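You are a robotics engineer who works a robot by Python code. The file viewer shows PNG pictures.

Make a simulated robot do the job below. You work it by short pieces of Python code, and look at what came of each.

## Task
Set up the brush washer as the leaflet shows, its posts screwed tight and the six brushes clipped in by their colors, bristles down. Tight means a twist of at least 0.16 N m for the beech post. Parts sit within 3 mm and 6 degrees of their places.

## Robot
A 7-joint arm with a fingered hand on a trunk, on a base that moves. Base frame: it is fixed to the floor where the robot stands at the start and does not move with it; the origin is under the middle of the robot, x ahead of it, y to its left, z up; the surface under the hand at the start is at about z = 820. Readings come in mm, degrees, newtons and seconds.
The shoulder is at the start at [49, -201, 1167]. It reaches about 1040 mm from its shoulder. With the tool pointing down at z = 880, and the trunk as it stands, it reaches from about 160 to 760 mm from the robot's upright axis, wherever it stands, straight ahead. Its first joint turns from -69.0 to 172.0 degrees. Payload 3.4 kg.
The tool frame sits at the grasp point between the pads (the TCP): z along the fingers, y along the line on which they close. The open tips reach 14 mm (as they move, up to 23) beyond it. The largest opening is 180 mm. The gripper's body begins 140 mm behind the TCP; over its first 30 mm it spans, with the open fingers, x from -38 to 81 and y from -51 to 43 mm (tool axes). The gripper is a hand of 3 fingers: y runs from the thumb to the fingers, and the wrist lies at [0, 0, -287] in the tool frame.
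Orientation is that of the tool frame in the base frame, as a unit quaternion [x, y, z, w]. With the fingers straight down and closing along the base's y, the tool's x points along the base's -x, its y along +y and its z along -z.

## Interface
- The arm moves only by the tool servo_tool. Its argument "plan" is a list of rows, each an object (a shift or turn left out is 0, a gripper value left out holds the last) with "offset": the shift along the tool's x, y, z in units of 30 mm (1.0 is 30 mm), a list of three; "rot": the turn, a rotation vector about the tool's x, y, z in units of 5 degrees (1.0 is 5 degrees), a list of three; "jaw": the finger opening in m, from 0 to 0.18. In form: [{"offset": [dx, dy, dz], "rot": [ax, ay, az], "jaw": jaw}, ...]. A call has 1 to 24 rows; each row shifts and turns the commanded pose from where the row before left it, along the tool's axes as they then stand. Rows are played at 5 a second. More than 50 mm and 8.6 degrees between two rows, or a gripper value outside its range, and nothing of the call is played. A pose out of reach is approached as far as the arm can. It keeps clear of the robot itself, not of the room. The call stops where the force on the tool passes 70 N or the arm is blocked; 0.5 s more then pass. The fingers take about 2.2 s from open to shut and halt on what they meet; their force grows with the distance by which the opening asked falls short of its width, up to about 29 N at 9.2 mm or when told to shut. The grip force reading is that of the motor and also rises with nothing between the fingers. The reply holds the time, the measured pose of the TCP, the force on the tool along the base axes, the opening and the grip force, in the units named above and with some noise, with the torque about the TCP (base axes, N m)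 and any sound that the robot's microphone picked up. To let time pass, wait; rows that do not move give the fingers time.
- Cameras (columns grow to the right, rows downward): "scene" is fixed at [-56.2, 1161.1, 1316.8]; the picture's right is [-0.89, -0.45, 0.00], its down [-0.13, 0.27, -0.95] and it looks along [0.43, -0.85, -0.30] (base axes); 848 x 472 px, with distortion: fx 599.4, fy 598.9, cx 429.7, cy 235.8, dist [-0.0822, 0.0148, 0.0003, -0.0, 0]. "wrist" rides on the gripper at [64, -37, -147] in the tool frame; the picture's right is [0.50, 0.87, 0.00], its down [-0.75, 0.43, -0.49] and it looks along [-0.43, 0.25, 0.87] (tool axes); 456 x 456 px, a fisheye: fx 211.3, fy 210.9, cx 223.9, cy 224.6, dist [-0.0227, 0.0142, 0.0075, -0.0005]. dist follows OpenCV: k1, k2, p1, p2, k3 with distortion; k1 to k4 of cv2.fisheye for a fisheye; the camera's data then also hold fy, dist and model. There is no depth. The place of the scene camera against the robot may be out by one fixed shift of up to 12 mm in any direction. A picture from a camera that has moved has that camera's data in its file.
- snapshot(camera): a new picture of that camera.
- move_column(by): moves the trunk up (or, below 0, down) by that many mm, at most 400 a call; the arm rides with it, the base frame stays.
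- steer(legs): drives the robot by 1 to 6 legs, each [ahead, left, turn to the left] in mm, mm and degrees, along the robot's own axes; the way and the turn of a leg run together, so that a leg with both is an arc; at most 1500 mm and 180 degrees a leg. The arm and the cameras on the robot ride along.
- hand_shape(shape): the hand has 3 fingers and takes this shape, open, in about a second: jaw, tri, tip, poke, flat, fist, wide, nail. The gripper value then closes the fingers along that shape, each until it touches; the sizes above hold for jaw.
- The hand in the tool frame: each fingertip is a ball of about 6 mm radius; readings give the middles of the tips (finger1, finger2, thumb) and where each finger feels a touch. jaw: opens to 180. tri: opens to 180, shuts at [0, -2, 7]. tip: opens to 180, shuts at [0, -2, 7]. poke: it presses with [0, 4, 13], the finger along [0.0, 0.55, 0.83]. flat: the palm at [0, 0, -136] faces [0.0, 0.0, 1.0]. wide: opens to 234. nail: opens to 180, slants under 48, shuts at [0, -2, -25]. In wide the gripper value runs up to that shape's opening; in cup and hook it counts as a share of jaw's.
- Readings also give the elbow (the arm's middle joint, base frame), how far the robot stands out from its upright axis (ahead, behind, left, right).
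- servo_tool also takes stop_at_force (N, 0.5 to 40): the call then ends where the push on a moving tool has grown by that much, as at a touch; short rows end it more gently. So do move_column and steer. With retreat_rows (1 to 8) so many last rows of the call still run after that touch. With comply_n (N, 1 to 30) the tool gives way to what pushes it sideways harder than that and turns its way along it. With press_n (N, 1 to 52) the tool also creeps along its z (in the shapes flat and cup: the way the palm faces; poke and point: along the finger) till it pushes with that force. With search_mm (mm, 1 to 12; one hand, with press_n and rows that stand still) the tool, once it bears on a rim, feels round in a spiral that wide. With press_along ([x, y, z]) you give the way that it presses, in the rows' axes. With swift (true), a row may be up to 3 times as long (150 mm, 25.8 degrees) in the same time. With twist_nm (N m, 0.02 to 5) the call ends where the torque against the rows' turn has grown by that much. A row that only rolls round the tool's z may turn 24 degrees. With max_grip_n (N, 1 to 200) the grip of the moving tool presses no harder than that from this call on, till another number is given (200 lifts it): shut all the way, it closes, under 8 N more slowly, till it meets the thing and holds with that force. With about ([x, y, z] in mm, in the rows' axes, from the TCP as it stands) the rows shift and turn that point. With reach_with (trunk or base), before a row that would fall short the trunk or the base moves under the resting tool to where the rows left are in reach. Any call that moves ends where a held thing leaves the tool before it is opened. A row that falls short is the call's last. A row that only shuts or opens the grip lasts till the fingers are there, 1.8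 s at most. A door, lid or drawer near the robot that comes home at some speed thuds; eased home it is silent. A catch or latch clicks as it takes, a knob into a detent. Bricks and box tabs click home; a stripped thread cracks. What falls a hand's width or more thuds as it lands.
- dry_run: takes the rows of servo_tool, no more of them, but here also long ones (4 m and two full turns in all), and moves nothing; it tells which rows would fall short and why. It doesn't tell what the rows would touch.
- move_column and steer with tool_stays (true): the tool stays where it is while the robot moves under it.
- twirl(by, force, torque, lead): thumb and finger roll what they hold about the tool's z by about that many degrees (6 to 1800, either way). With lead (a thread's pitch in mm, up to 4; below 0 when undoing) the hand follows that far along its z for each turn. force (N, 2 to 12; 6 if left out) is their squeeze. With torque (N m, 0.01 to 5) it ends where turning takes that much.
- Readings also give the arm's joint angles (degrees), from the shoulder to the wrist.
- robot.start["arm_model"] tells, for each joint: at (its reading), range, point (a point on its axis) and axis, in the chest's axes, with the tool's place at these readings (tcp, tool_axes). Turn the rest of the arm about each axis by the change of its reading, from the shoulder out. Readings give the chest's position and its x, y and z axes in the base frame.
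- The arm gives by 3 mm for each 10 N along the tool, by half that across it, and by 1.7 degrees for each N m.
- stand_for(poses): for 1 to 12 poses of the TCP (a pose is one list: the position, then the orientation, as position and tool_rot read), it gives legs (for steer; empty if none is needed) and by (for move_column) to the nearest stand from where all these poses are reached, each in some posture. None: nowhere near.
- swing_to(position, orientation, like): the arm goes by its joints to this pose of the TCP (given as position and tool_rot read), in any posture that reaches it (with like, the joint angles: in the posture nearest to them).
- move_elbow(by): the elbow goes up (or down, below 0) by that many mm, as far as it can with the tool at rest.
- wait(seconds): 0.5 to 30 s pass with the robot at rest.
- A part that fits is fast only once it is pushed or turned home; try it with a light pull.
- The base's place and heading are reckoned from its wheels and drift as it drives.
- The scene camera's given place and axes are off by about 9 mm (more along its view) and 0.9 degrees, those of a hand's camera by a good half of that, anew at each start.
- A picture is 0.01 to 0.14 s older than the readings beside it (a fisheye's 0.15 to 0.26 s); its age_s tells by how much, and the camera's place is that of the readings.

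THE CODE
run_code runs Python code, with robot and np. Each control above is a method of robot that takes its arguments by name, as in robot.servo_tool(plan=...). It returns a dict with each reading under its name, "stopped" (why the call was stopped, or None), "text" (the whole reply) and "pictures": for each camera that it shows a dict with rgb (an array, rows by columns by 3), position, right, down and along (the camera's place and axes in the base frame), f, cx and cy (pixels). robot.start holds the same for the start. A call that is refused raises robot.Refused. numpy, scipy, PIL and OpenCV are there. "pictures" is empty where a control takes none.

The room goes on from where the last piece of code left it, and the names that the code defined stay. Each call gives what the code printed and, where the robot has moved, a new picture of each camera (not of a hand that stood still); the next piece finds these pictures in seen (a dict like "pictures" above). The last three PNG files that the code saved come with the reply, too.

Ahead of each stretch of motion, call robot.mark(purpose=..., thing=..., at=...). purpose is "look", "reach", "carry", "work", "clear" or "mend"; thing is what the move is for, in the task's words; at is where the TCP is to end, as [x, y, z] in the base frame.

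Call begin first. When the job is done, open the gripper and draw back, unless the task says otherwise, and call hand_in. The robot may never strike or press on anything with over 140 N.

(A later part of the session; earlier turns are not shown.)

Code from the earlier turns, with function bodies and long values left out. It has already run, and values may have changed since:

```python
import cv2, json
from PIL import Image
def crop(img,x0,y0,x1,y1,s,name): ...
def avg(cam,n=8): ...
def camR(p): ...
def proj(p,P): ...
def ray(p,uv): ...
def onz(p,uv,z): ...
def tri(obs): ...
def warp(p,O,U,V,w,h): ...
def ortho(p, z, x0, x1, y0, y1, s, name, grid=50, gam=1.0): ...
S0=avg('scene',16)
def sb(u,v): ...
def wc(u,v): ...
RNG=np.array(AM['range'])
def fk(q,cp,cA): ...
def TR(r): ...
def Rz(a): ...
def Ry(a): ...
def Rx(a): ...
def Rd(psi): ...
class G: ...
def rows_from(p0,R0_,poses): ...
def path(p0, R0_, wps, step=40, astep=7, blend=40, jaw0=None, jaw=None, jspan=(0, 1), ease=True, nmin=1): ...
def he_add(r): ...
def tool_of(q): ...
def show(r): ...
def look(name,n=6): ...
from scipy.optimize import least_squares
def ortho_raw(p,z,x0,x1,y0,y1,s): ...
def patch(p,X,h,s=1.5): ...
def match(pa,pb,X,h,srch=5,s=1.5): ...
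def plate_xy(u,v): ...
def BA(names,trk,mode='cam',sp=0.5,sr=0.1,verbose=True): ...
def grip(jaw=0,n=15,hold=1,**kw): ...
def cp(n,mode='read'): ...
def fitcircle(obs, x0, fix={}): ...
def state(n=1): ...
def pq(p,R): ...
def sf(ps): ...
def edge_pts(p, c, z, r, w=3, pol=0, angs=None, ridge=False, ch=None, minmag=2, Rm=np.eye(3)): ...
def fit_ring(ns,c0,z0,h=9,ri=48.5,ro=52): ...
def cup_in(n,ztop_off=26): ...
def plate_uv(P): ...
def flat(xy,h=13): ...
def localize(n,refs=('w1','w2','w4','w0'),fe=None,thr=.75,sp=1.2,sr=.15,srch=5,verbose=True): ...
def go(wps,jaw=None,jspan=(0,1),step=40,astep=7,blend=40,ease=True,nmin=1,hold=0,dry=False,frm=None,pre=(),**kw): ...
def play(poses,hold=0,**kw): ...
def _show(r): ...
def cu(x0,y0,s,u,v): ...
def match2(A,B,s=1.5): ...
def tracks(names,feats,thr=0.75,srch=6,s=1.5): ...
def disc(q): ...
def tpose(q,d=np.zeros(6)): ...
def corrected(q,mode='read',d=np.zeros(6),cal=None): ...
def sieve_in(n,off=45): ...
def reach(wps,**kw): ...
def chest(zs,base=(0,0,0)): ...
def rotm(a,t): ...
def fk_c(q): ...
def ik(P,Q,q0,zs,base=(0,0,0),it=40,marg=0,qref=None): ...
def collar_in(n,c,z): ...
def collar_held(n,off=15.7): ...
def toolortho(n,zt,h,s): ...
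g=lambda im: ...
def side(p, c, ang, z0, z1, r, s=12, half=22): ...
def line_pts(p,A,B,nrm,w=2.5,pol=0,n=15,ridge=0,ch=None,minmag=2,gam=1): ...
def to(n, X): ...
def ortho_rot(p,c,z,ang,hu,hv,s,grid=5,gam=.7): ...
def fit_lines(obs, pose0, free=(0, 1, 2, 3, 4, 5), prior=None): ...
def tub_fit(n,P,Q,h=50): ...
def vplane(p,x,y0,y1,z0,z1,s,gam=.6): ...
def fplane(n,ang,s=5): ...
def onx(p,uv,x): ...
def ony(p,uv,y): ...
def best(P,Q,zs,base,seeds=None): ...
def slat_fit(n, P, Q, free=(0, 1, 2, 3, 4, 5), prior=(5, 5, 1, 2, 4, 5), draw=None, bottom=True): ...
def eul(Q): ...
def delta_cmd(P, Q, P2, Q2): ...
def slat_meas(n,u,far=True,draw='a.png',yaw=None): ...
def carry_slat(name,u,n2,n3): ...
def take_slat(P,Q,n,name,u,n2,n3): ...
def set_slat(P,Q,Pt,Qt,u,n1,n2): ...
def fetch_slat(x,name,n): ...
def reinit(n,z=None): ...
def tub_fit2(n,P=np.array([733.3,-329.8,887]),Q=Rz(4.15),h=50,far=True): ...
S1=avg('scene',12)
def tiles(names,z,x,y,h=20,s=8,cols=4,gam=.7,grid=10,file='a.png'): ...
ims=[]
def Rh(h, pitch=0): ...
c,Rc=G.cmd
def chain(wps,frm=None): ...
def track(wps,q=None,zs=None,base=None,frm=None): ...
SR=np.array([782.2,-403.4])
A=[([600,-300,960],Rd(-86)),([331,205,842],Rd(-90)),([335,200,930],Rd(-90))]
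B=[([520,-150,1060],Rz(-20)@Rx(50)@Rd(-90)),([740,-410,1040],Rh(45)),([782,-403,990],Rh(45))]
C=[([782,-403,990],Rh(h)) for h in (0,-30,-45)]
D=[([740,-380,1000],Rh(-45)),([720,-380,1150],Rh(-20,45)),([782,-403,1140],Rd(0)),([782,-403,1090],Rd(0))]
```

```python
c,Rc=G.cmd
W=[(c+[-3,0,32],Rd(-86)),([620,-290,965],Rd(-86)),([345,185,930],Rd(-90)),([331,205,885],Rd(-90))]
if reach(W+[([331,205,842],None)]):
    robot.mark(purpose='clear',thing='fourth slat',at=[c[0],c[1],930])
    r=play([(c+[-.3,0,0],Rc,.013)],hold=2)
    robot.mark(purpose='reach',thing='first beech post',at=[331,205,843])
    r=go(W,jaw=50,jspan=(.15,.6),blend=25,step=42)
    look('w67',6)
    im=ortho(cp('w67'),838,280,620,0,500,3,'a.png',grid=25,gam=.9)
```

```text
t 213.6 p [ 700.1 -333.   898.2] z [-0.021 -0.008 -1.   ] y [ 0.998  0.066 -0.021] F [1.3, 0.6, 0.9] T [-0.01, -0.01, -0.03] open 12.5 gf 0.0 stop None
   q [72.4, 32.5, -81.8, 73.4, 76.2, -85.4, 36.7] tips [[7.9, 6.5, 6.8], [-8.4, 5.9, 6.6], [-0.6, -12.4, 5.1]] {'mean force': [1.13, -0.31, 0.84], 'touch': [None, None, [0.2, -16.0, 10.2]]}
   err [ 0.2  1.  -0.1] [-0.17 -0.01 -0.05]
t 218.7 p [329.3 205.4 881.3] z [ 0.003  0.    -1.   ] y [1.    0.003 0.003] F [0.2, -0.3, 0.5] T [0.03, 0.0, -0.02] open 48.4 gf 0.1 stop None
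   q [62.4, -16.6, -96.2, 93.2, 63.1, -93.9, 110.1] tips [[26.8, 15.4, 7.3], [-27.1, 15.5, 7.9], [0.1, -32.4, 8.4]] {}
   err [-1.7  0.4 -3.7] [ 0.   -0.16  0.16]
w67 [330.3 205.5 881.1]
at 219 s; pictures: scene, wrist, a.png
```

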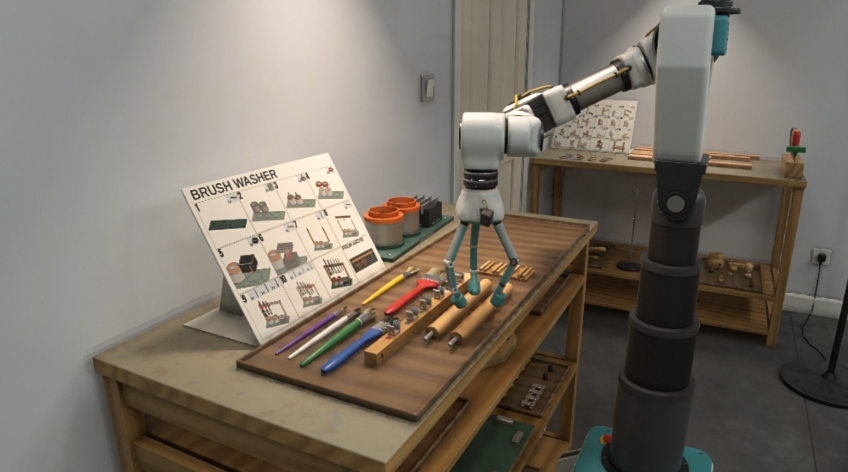

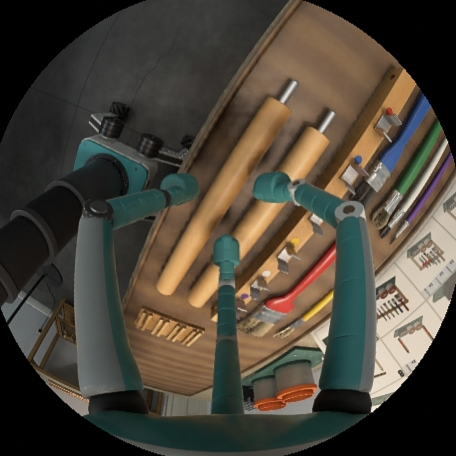

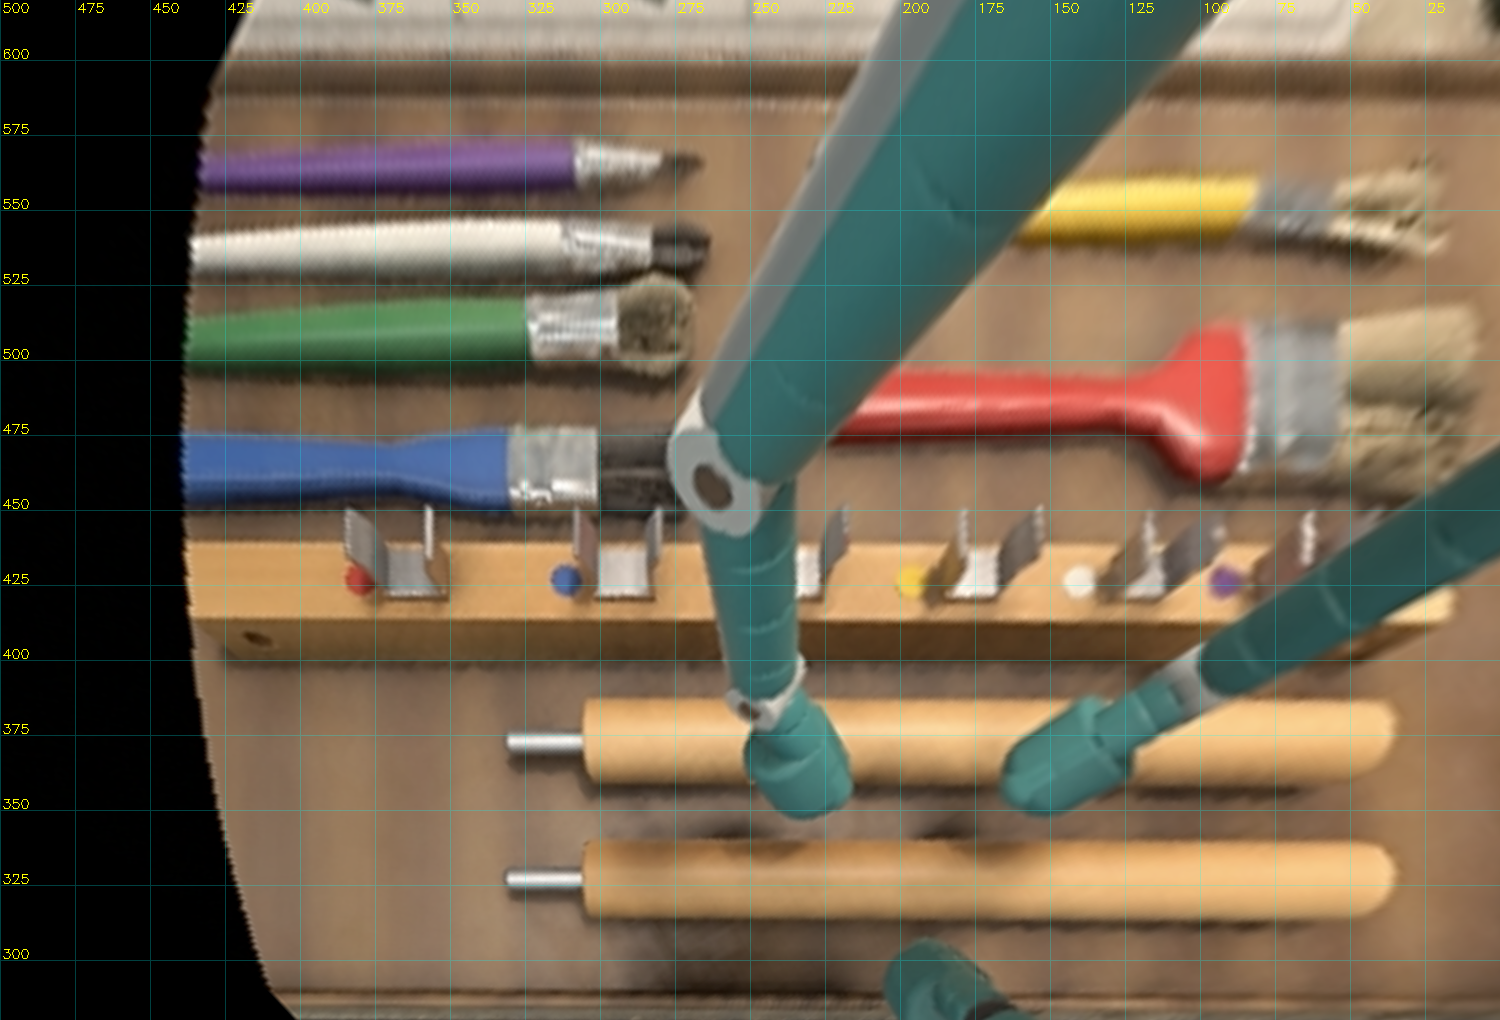

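```python
def cyl_edges(p,A,d,r,spans,w=2.5,ch=None,pol=0,minmag=3,sides=(1,-1),dens=6):
    A=np.array(A,float);d=np.array(d,float);d/=np.linalg.norm(d);v=p['position']-A;v-=d*(v@d);L=np.linalg.norm(v);v/=L;u=np.cross(d,v);out=[]
    for sg in sides:
        n=v*r/L+sg*u*np.sqrt(1-(r/L)**2)
        for sp in spans:
            if len(sp)>2 and sp[2]!=sg: continue
            a,b=sp[:2]
            out+=line_pts(p,A+d*a+n*r,A+d*b+n*r,n,w=w,pol=pol,n=max(2,int((b-a)/dens)),ch=ch,minmag=minmag)
    return out
def ldist(p,uv,A,d):
    rr=ray(p,uv);n=np.cross(rr,d);return abs((A-p['position'])@n)/np.linalg.norm(n)
def draw(p,pts,lines=(),box=(0,0,456,456),s=3,file='a.png',gam=.8):
    im=cv2.resize(p['rgb'],None,fx=s,fy=s,interpolation=cv2.INTER_CUBIC);im=(255*(im/255.)**gam).astype(np.uint8)
    for L in lines:
        m=(proj(p,np.array(L,float))+.5)*s-.5;cv2.polylines(im,[np.round(m*8).astype(np.int32)],False,(0,255,0),1,cv2.LINE_AA,3)
    for q in pts: cv2.circle(im,tuple(np.round((np.array(q)+.5)*s-.5).astype(int).tolist()),1,(255,0,0),-1)
    im=im[box[1]*s:box[3]*s,box[0]*s:box[2]*s]
    if file: Image.fromarray(im).save(file)
    return im
def circ(C,d,r,n=40):
    d=np.array(d,float);d/=np.linalg.norm(d);u=np.cross(d,[.3,.5,.81]);u/=np.linalg.norm(u);v=np.cross(d,u);a=np.linspace(0,2*np.pi,n)
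    return np.array(C)+r*(np.cos(a)[:,None]*u+np.sin(a)[:,None]*v)
def seg(A,B,n=20): return np.linspace(np.array(A,float),np.array(B,float),n)
for x0 in(326,372):
    obs=[]
    for n,sp in [('w67',[(60,100),(260,295)] if x0>350 else [(60,295)]),('w63',[(58,120)]),('w62',[(58,120)]),('w57',[(58,115)]),('w50',[(58,100)]),('w43',[(58,85)])]:
        p=cp(n);obs+=[(p,uv,n) for uv in cyl_edges(p,[x0,0,837.5],[0,1,0],12.5,sp,ch=[1,0,-.5],pol=-1)]
    def res(v):
        d=np.array([v[3],1,0]);d/=np.linalg.norm(d);return np.array([ldist(p,uv,np.array([v[0],180,v[1]]),d)-v[2] for p,uv,n in obs])
    s=least_squares(res,[x0,837.5,12.5,0],loss='soft_l1',f_scale=.3);print(s.x.round(4),np.median(abs(s.fun)),len(obs))
    o=[a for a in obs if a[2]=='w67'];obs0=obs;obs=o
    s2=least_squares(lambda v:res([v[0],v[1],s.x[2],v[2]]),[x0,837.5,0],loss='soft_l1',f_scale=.3);print('  w67',s2.x.round(4))
p=cp('w67');x=326.6;z=837.5
draw(p,[],[circ([x,y,z],[0,1,0],r) for y,r in[(50,12.5),(304,12.5),(304,3.2),(331,3.2)]],box=(130,50,380,330),s=5)
```

```text
[3.265245e+02 8.388561e+02 1.262560e+01 6.800000e-03] 0.24661535779203891 156
  w67 [3.266993e+02 8.387023e+02 4.200000e-03]
[3.722103e+02 8.381846e+02 1.283970e+01 5.300000e-03] 0.2762519587530603 100
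  w67 [3.725376e+02 8.379669e+02 3.500000e-03]
at 219 s; pictures: a.png
```

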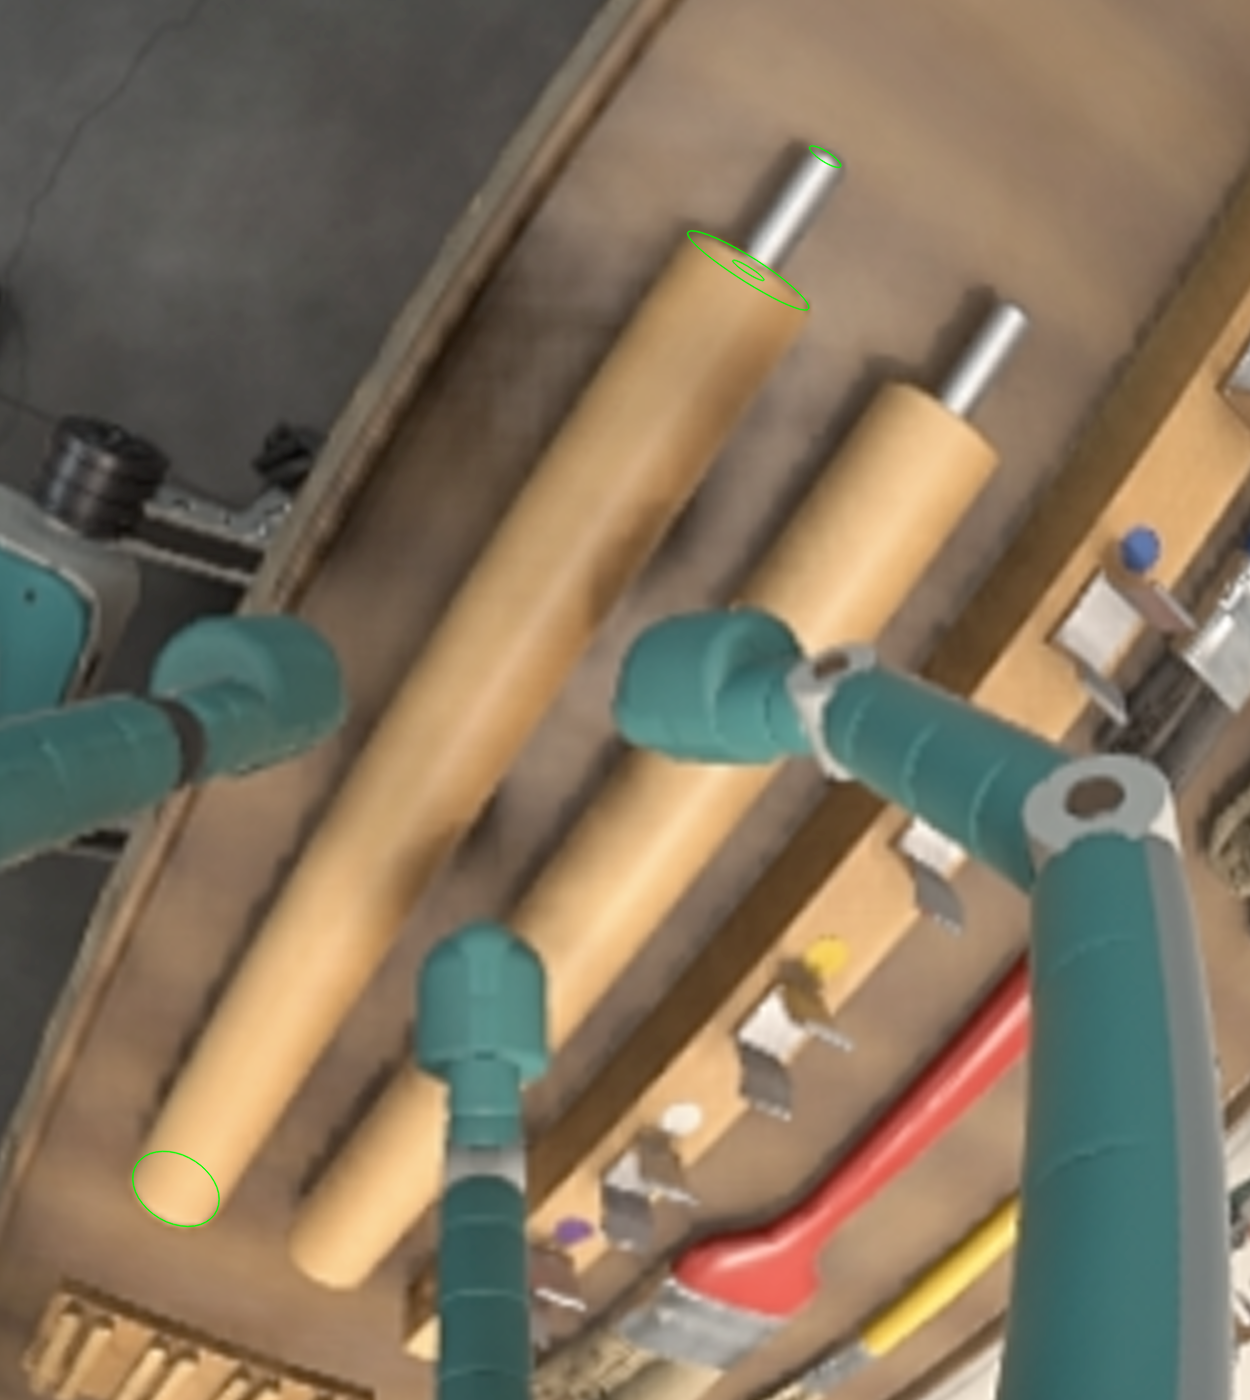

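```python
t=to('w67',[332.7,205,842]);print(t)
r=go([(t+[0,0,14],Rd(-90.3))],step=14,ease=False)
r=go([(t,Rd(-90.3))],step=5,ease=False,stop_at_force=4)
look('w68',3)
```

```text
[334.3148801  204.60743764 845.93670713]
t 219.6 p [332.9 204.4 857.4] z [ 0.001 -0.001 -1.   ] y [ 1.    -0.006  0.001] F [0.3, -0.1, 0.5] T [-0.01, -0.03, -0.01] open 48.4 gf 0.1 stop None
   q [60.7, -16.5, -97.9, 90.7, 61.4, -91.6, 109.0] tips [[26.8, 15.4, 7.3], [-27.1, 15.5, 7.9], [0.1, -32.4, 8.4]] {}
   err [-1.4 -0.2 -2.5] [-0.08 -0.08 -0.02]
t 220.7 p [334.5 203.8 843.7] z [ 0.001 -0.001 -1.   ] y [ 1.    -0.006  0.001] F [0.5, 0.2, 0.9] T [-0.04, 0.01, -0.02] open 48.4 gf 0.1 stop None
   q [59.8, -16.4, -99.0, 89.5, 60.5, -90.4, 108.4] tips [[26.8, 15.4, 7.3], [-27.1, 15.5, 7.9], [0.1, -32.4, 8.4]] {}
   err [ 0.2 -0.8 -2.2] [-0.08 -0.08 -0.02]
w68 [335.2 205.4 842.3]
at 221 s; pictures: scene, wrist
```

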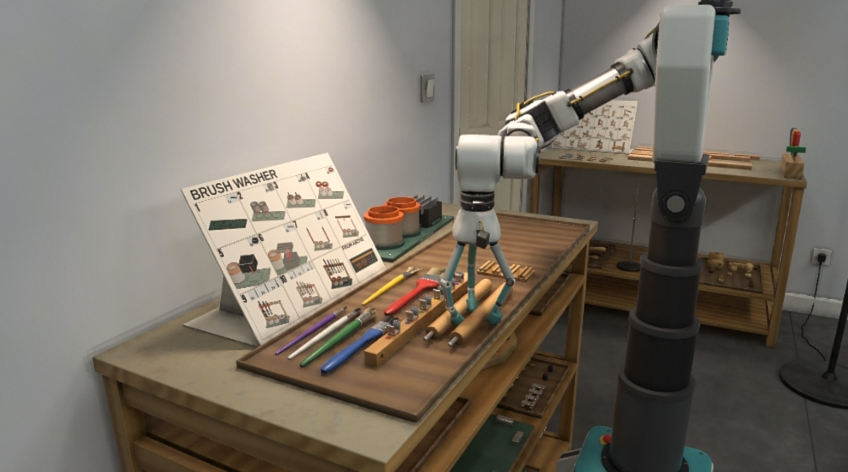

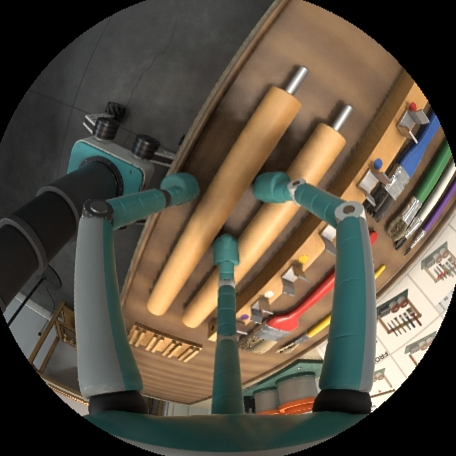

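```python
r=grip(18,15)
look('w69',4)
```

```text
t 222.3 p [334.6 203.9 843.2] z [ 0.001 -0.001 -1.   ] y [ 1.    -0.006  0.001] F [-0.2, 0.6, -0.3] T [-0.02, 0.0, 0.0] open 30.3 gf 15.0 stop None
   q [59.7, -16.4, -99.0, 89.4, 60.4, -90.3, 108.4] tips [[5.5, 8.1, 3.1], [-5.6, 8.0, 2.2], [0.4, -24.2, 7.5]] {'mean force': [-0.08, -0.21, 0.32], 'touch': [[4.5, 3.7, 3.4], [-6.2, 3.6, 4.5], [-1.0, -21.0, 5.9]]}
w69 [335.3 205.5 841.8]
at 222 s; pictures: scene, wrist
```

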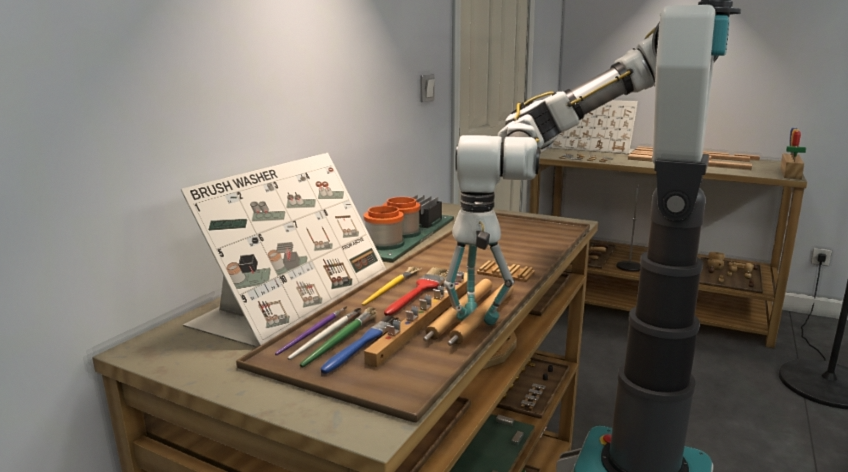

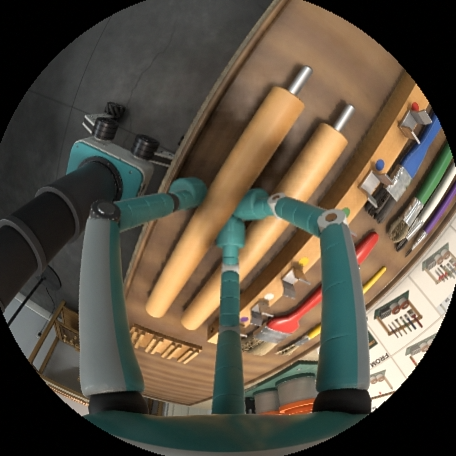

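```python
PL=254.;PR=12.5;PIN=27.
def end_pts(p,C,d,r,w=3,ch=None,pol=-1,half=55,n=9):
    # silhouette of the far half of an end circle
    d=np.array(d,float);v=p['position']-C;ax=v@d;v=v-d*ax;v/=np.linalg.norm(v);u=np.cross(d,v);out=[]
    for a in np.radians(np.linspace(-half,half,n)):
        e=np.cos(a)*v+np.sin(a)*u;t=-np.sin(a)*v+np.cos(a)*u;X=C+r*e
        los=X-p['position'];nr=np.cross(los,t);nr/=np.linalg.norm(nr);nr*=np.sign(nr@d)
        out+=line_pts(p,X-.01*t,X+.01*t,nr,w=w,pol=pol,n=1,ch=ch,minmag=2)
    return out
def cdist(p,uv,C,d,r):
    # signed distance between a ray and the near half of a circle
    rr=ray(p,uv);v=p['position']-C;v=v-d*(v@d);v/=np.linalg.norm(v);u=np.cross(d,v)
    a=np.radians(np.linspace(-85,85,341));X=C+r*(np.cos(a)[:,None]*v+np.sin(a)[:,None]*u)-p['position']
    E=X-(X@rr)[:,None]*rr;i=np.argmin((E*E).sum(1));t=-np.sin(a[i])*v+np.cos(a[i])*u;nr=np.cross(rr,t);nr/=np.linalg.norm(nr);nr*=np.sign(nr@d)
    return E[i]@nr
def post_fit(n,B,d,gp=None,spans=((6,110),(190,248)),ws=(4,2,1.5),ch=(1,0,-1),file='a.png',box=(110,40,360,350),top=True,bot=True,sg=.7,extra=()):
    p=cp(n);B=np.array(B,float);d=np.array(d,float);d/=np.linalg.norm(d)
    for w in ws:
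        E=cyl_edges(p,B,d,PR,spans,w=w,ch=ch,pol=-1)
        Eb=end_pts(p,B,-d,PR,w=w+1,ch=ch) if bot else [];Et=end_pts(p,B+d*PL,d,PR,w=w+1,ch=ch) if top else []
        u=np.cross(d,[.3,.5,.81]);u/=np.linalg.norm(u);v=np.cross(d,u);B0=B;d0=d
        def get(x):
            dd=d0+(x[3]*u+x[4]*v)/200;return B0+x[:3],dd/np.linalg.norm(dd)
        def res(x):
            b,dd=get(x);r=[ldist(p,q,b,dd)-PR-.1 for q in E]+[cdist(p,q,b,-dd,PR) for q in Eb]+[cdist(p,q,b+dd*PL,dd,PR) for q in Et]
            if gp is not None:
                e=gp-b;e=e-dd*(e@dd);r+=list(e*.3/sg*3)
            return np.r_[r,x*.01]
        s=least_squares(res,np.zeros(5),loss='soft_l1',f_scale=.3,diff_step=None,x_scale=1);B,d=get(s.x)
    if file: draw(p,E+Eb+Et,[circ(B,d,PR),circ(B+d*PL,d,PR),circ(B+d*(PL+PIN),d,3.5)]+list(extra),box=box,s=4,file=file)
    print(n,'B',B.round(2),'d',d.round(4),'res',np.median(abs(s.fun)).round(2),len(E),len(Eb),len(Et),'in hand',(p['R'].T@(B-p['P'])).round(2),(p['R'].T@d).round(4))
    return B,d
B,d=post_fit('w68',[326,50,838],[0,1,0],file='b.png')
B,d=post_fit('w69',[327,50,838],[0,1,0])
```

```text
w68 B [326.24  50.07 835.51] d [0.0019 1.     0.0056] res 0.12 52 9 9 in hand [-154.55   -7.39    7.57] [ 1.     -0.0032 -0.0069]
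w69 B [325.62  50.08 838.49] d [0.0079 0.9999 0.0116] res 0.1 52 9 9 in hand [-154.64   -8.12    4.02] [ 0.9999  0.0029 -0.0126]
at 222 s; pictures: b.png, a.png
```

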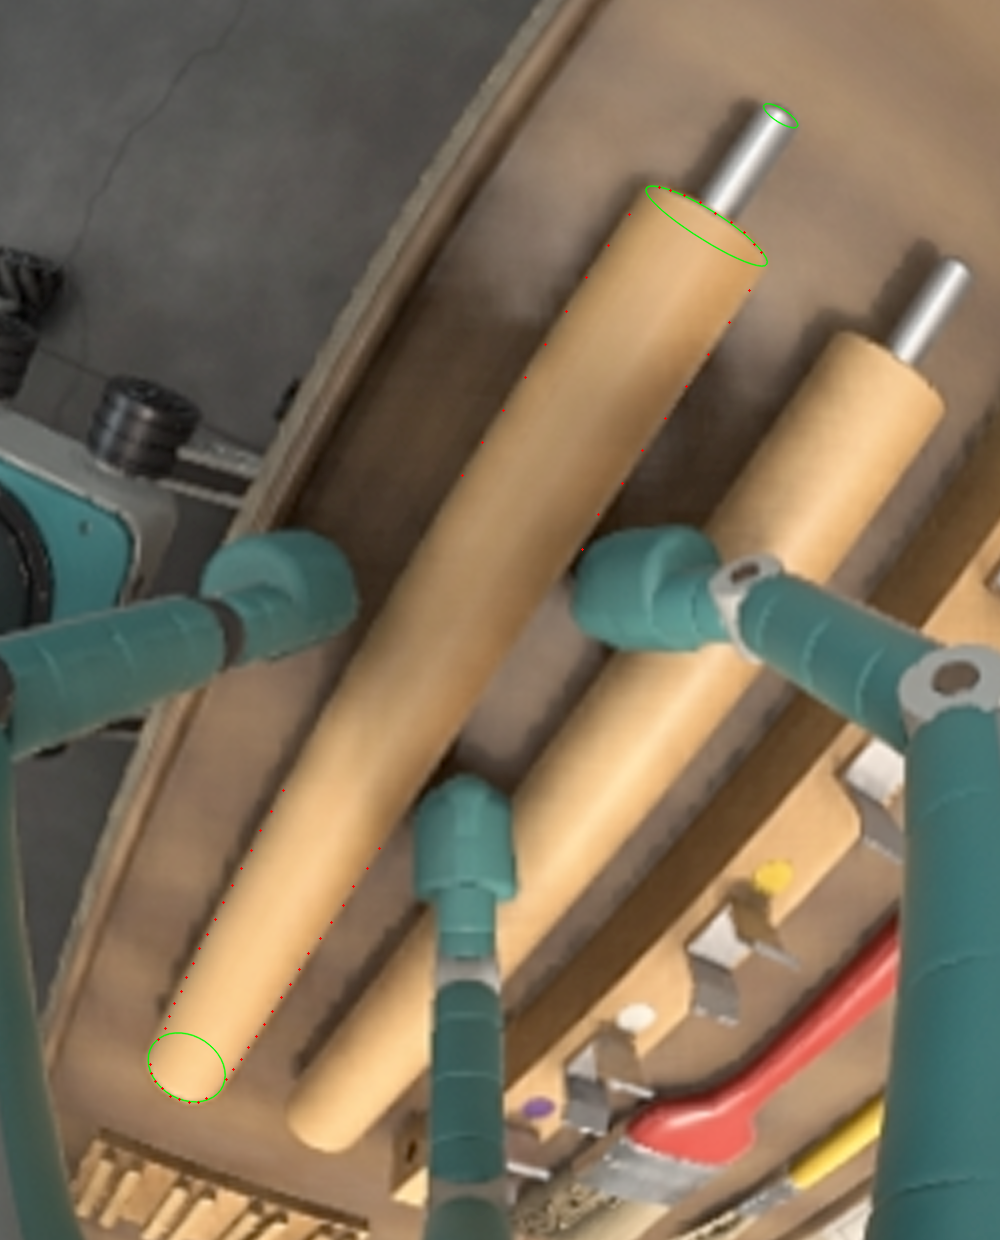

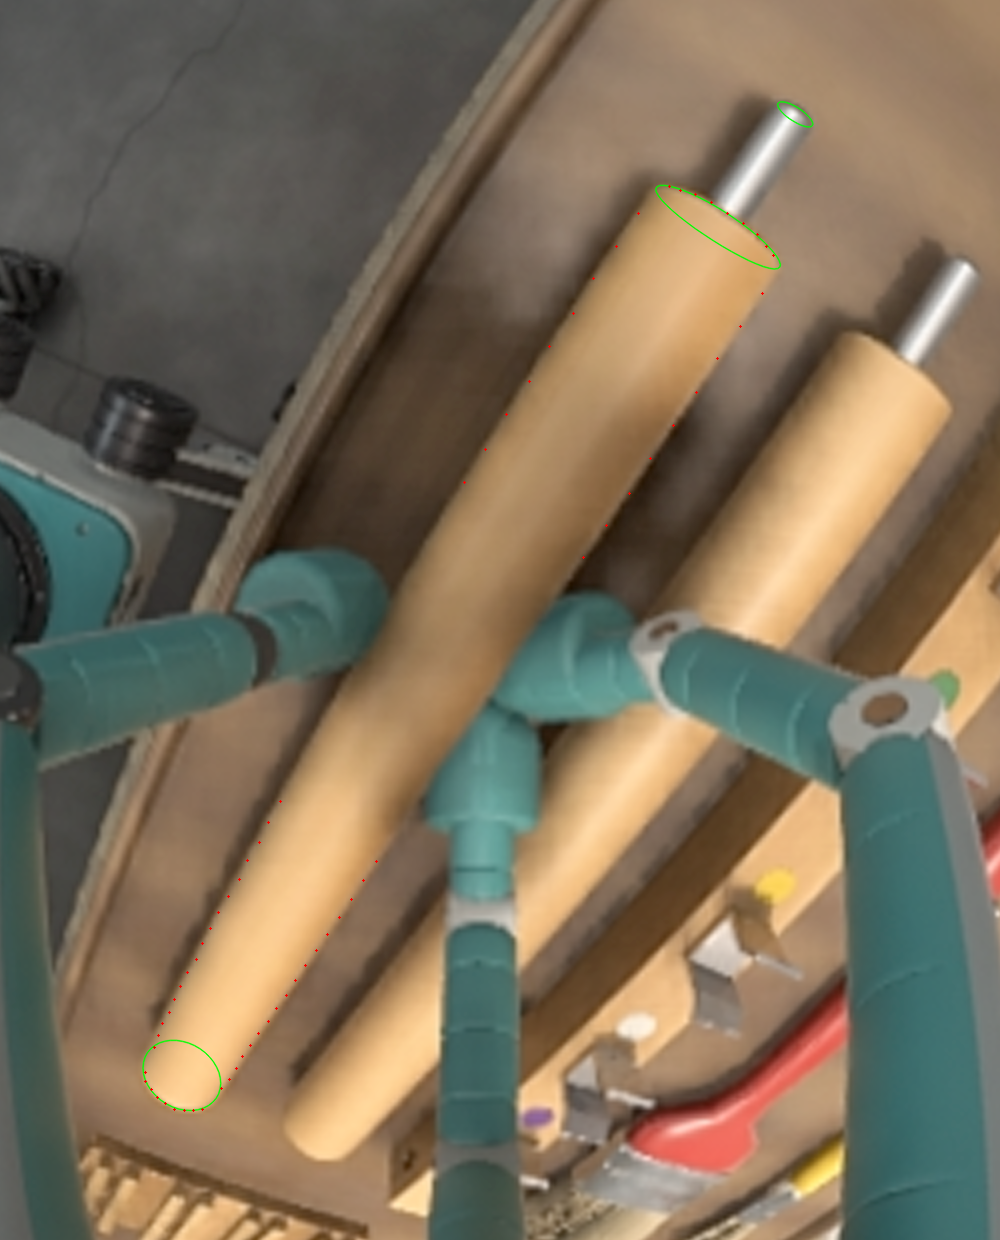

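```python
G.hB=np.array([-154.64,-8.12,4.02]);G.hd=np.array([.9999,.0029,-.0126])
def post_hand(n,**kw):
    p=cp(n);B,d=post_fit(n,p['P']+p['R']@G.hB,p['R']@G.hd,**kw);G.hB=p['R'].T@(B-p['P']);G.hd=p['R'].T@d;return B,d
c,Rc=G.cmd
Rp=Rh(45);T=np.r_[SR,874]-Rp@G.hB
W=[([400,90,985],Rz(-5)@Rx(22)@Rd(-90)),([660,-420,1075],Rh(45)),(T+[-8,-12,22],Rp),(T,Rp)]
if reach([(c+[0,0,55],Rc)]+W+[(T-[0,0,40],None)]):
    robot.mark(purpose='carry',thing='first beech post',at=(T-[0,0,35]).tolist())
    r=go([(c+[2,-3,55],Rc)],step=16)
    look('w70',3);B,d=post_hand('w70',ws=(6,3,1.5))
```

```text
t 223.9 p [334.4 200.8 896.7] z [ 0.003 -0.    -1.   ] y [ 1.    -0.006  0.003] F [-0.5, -0.4, -1.3] T [-0.02, 0.01, 0.0] open 30.6 gf 15.0 stop None
   q [63.2, -15.9, -94.5, 94.4, 63.9, -95.2, 110.4] tips [[4.7, 7.9, 2.8], [-4.9, 7.9, 2.6], [-0.7, -23.5, 6.0]] {'touch': [[4.1, 4.7, 3.0], [-5.4, 5.0, 3.1], [0.5, -19.9, 5.6]]}
   err [-1.9 -0.8 -4.2] [-0.   -0.16 -0.02]
w70 [336.8 202.2 896.5]
w70 B [324.39  47.69 887.61] d [0.0219 0.9991 0.0367] res 0.24 43 5 9 in hand [-153.82  -10.08    8.69] [ 0.9992  0.0174 -0.0359]
at 224 s; pictures: scene, wrist, a.png
```

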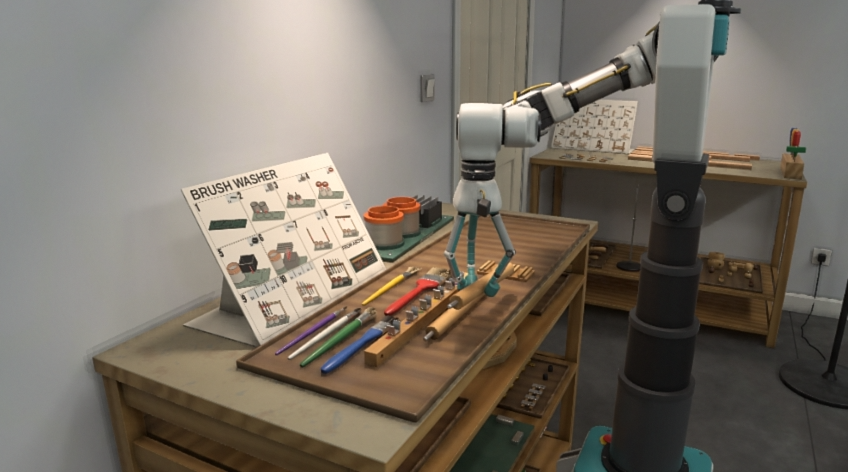

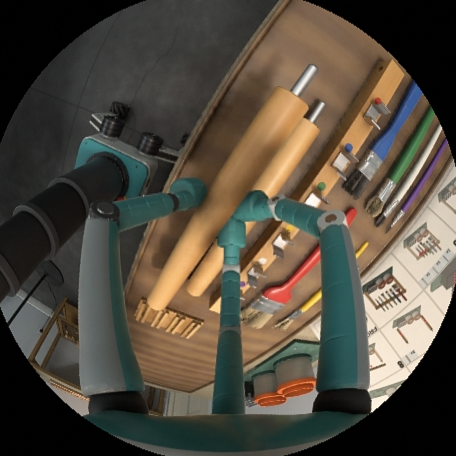

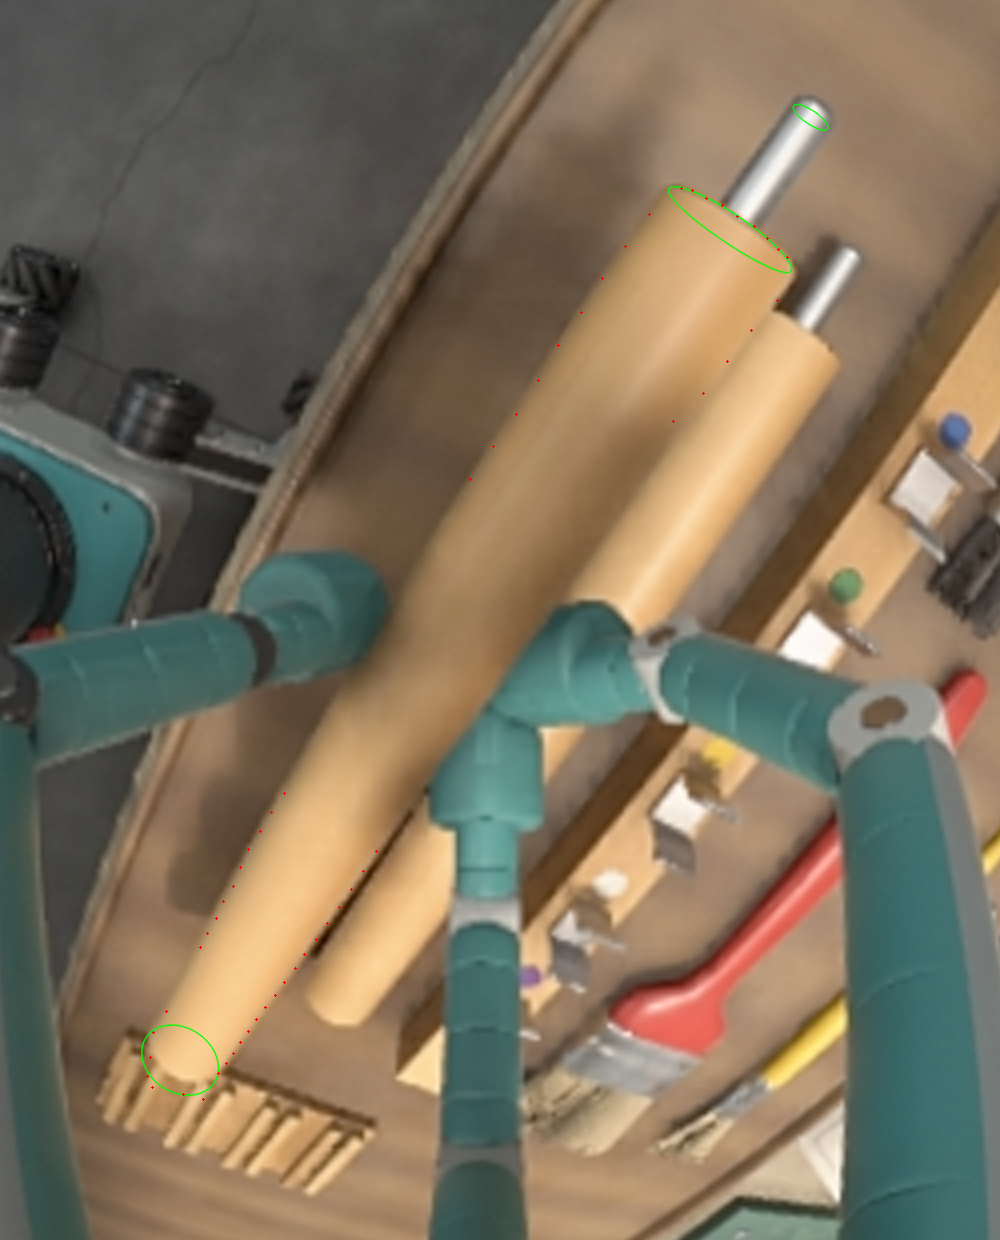

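```python
T=np.r_[SR,876]-Rp@np.array([-154,-10,12])
W=[([400,90,990],Rz(-5)@Rx(22)@Rd(-90)),([660,-425,1075],Rh(45)),(T+[-8,-14,22],Rp),(T,Rp)]
if reach(W):
    r=go(W,step=38,astep=6,blend=35,hold=1)
    look('w71',6)
    crop(G.pics['w71']['rgb'],90,40,370,370,4,'a.png')
```

```text
t 230.6 p [ 778.6 -419.9 1030. ] z [ 0.709  0.705 -0.   ] y [ 0.705 -0.709  0.004] F [0.7, -0.4, -0.5] T [0.0, -0.03, -0.01] open 30.2 gf 15.3 stop None
   q [30.4, 41.7, -12.9, 66.9, 128.7, -51.3, 5.2] tips [[4.0, 9.5, 2.8], [-4.9, 7.9, 2.6], [0.1, -23.5, 5.8]] {'touch': [[2.6, 6.3, 3.2], [-4.3, 6.1, 3.2], [0.0, -20.6, 6.3]]}
   err [-2.2 -0.9  0. ] [-0.19 -0.17 -0.18]
w71 [ 778.8 -421.6 1029.4]
at 231 s; pictures: scene, wrist, a.png
```

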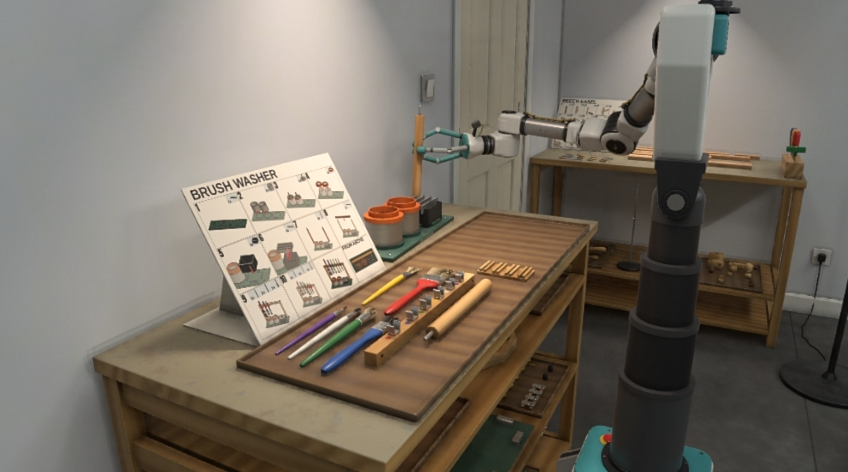

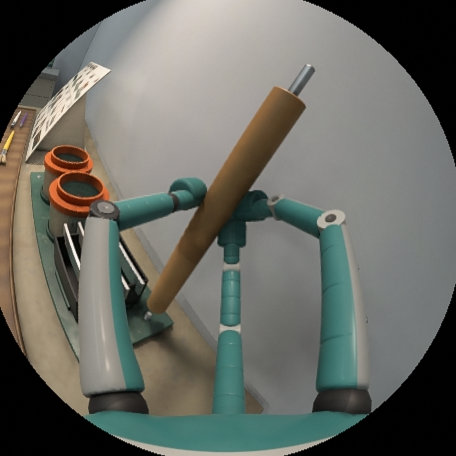

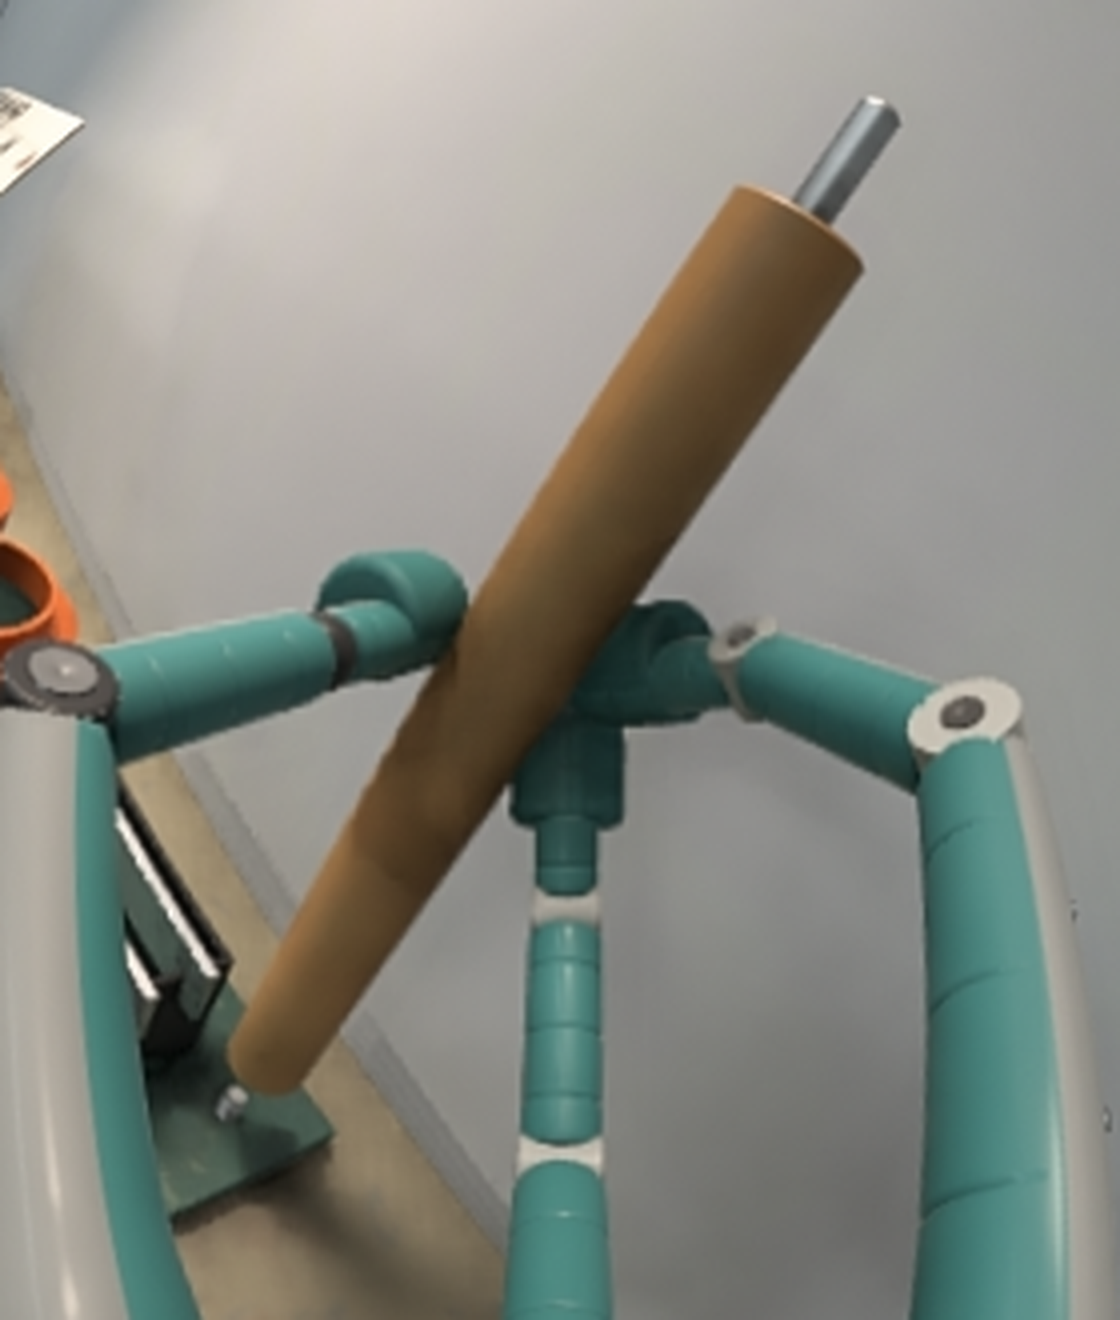

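```python
localize('w71')
p=cp('w71')
stud=lambda S:[circ(np.r_[S,846.6],[0,0,1],3.6),circ(np.r_[S,832.8],[0,0,1],3.6)]
B,d=post_hand('w71',ws=(5,3,1.5),extra=stud(SR))
draw(p,[],[circ(B,d,PR)]+stud(SR),box=(125,280,185,340),s=16,file='b.png')
print(G.D.get('w71'))
S2=avg('scene',10)
draw(S2,[],[circ(B,d,PR),circ(B+d*PL,d,PR),circ(B+d*(PL+PIN),d,3.5)]+stud(SR),box=(370,95,470,245),s=8,file='c.png');print(S0.keys())
```

```text
too few 2
w71 B [ 780.36 -408.21  875.05] d [-0.04   -0.033   0.9987] res 0.1 48 9 9 in hand [-154.56   -8.12   10.06] [ 9.986e-01  8.000e-04 -5.270e-02]
None
dict_keys(['position', 'right', 'down', 'along', 'f', 'cx', 'cy', 'fy', 'dist', 'model', 'age_s', 'rgb'])
at 231 s; pictures: a.png, b.png, c.png
```

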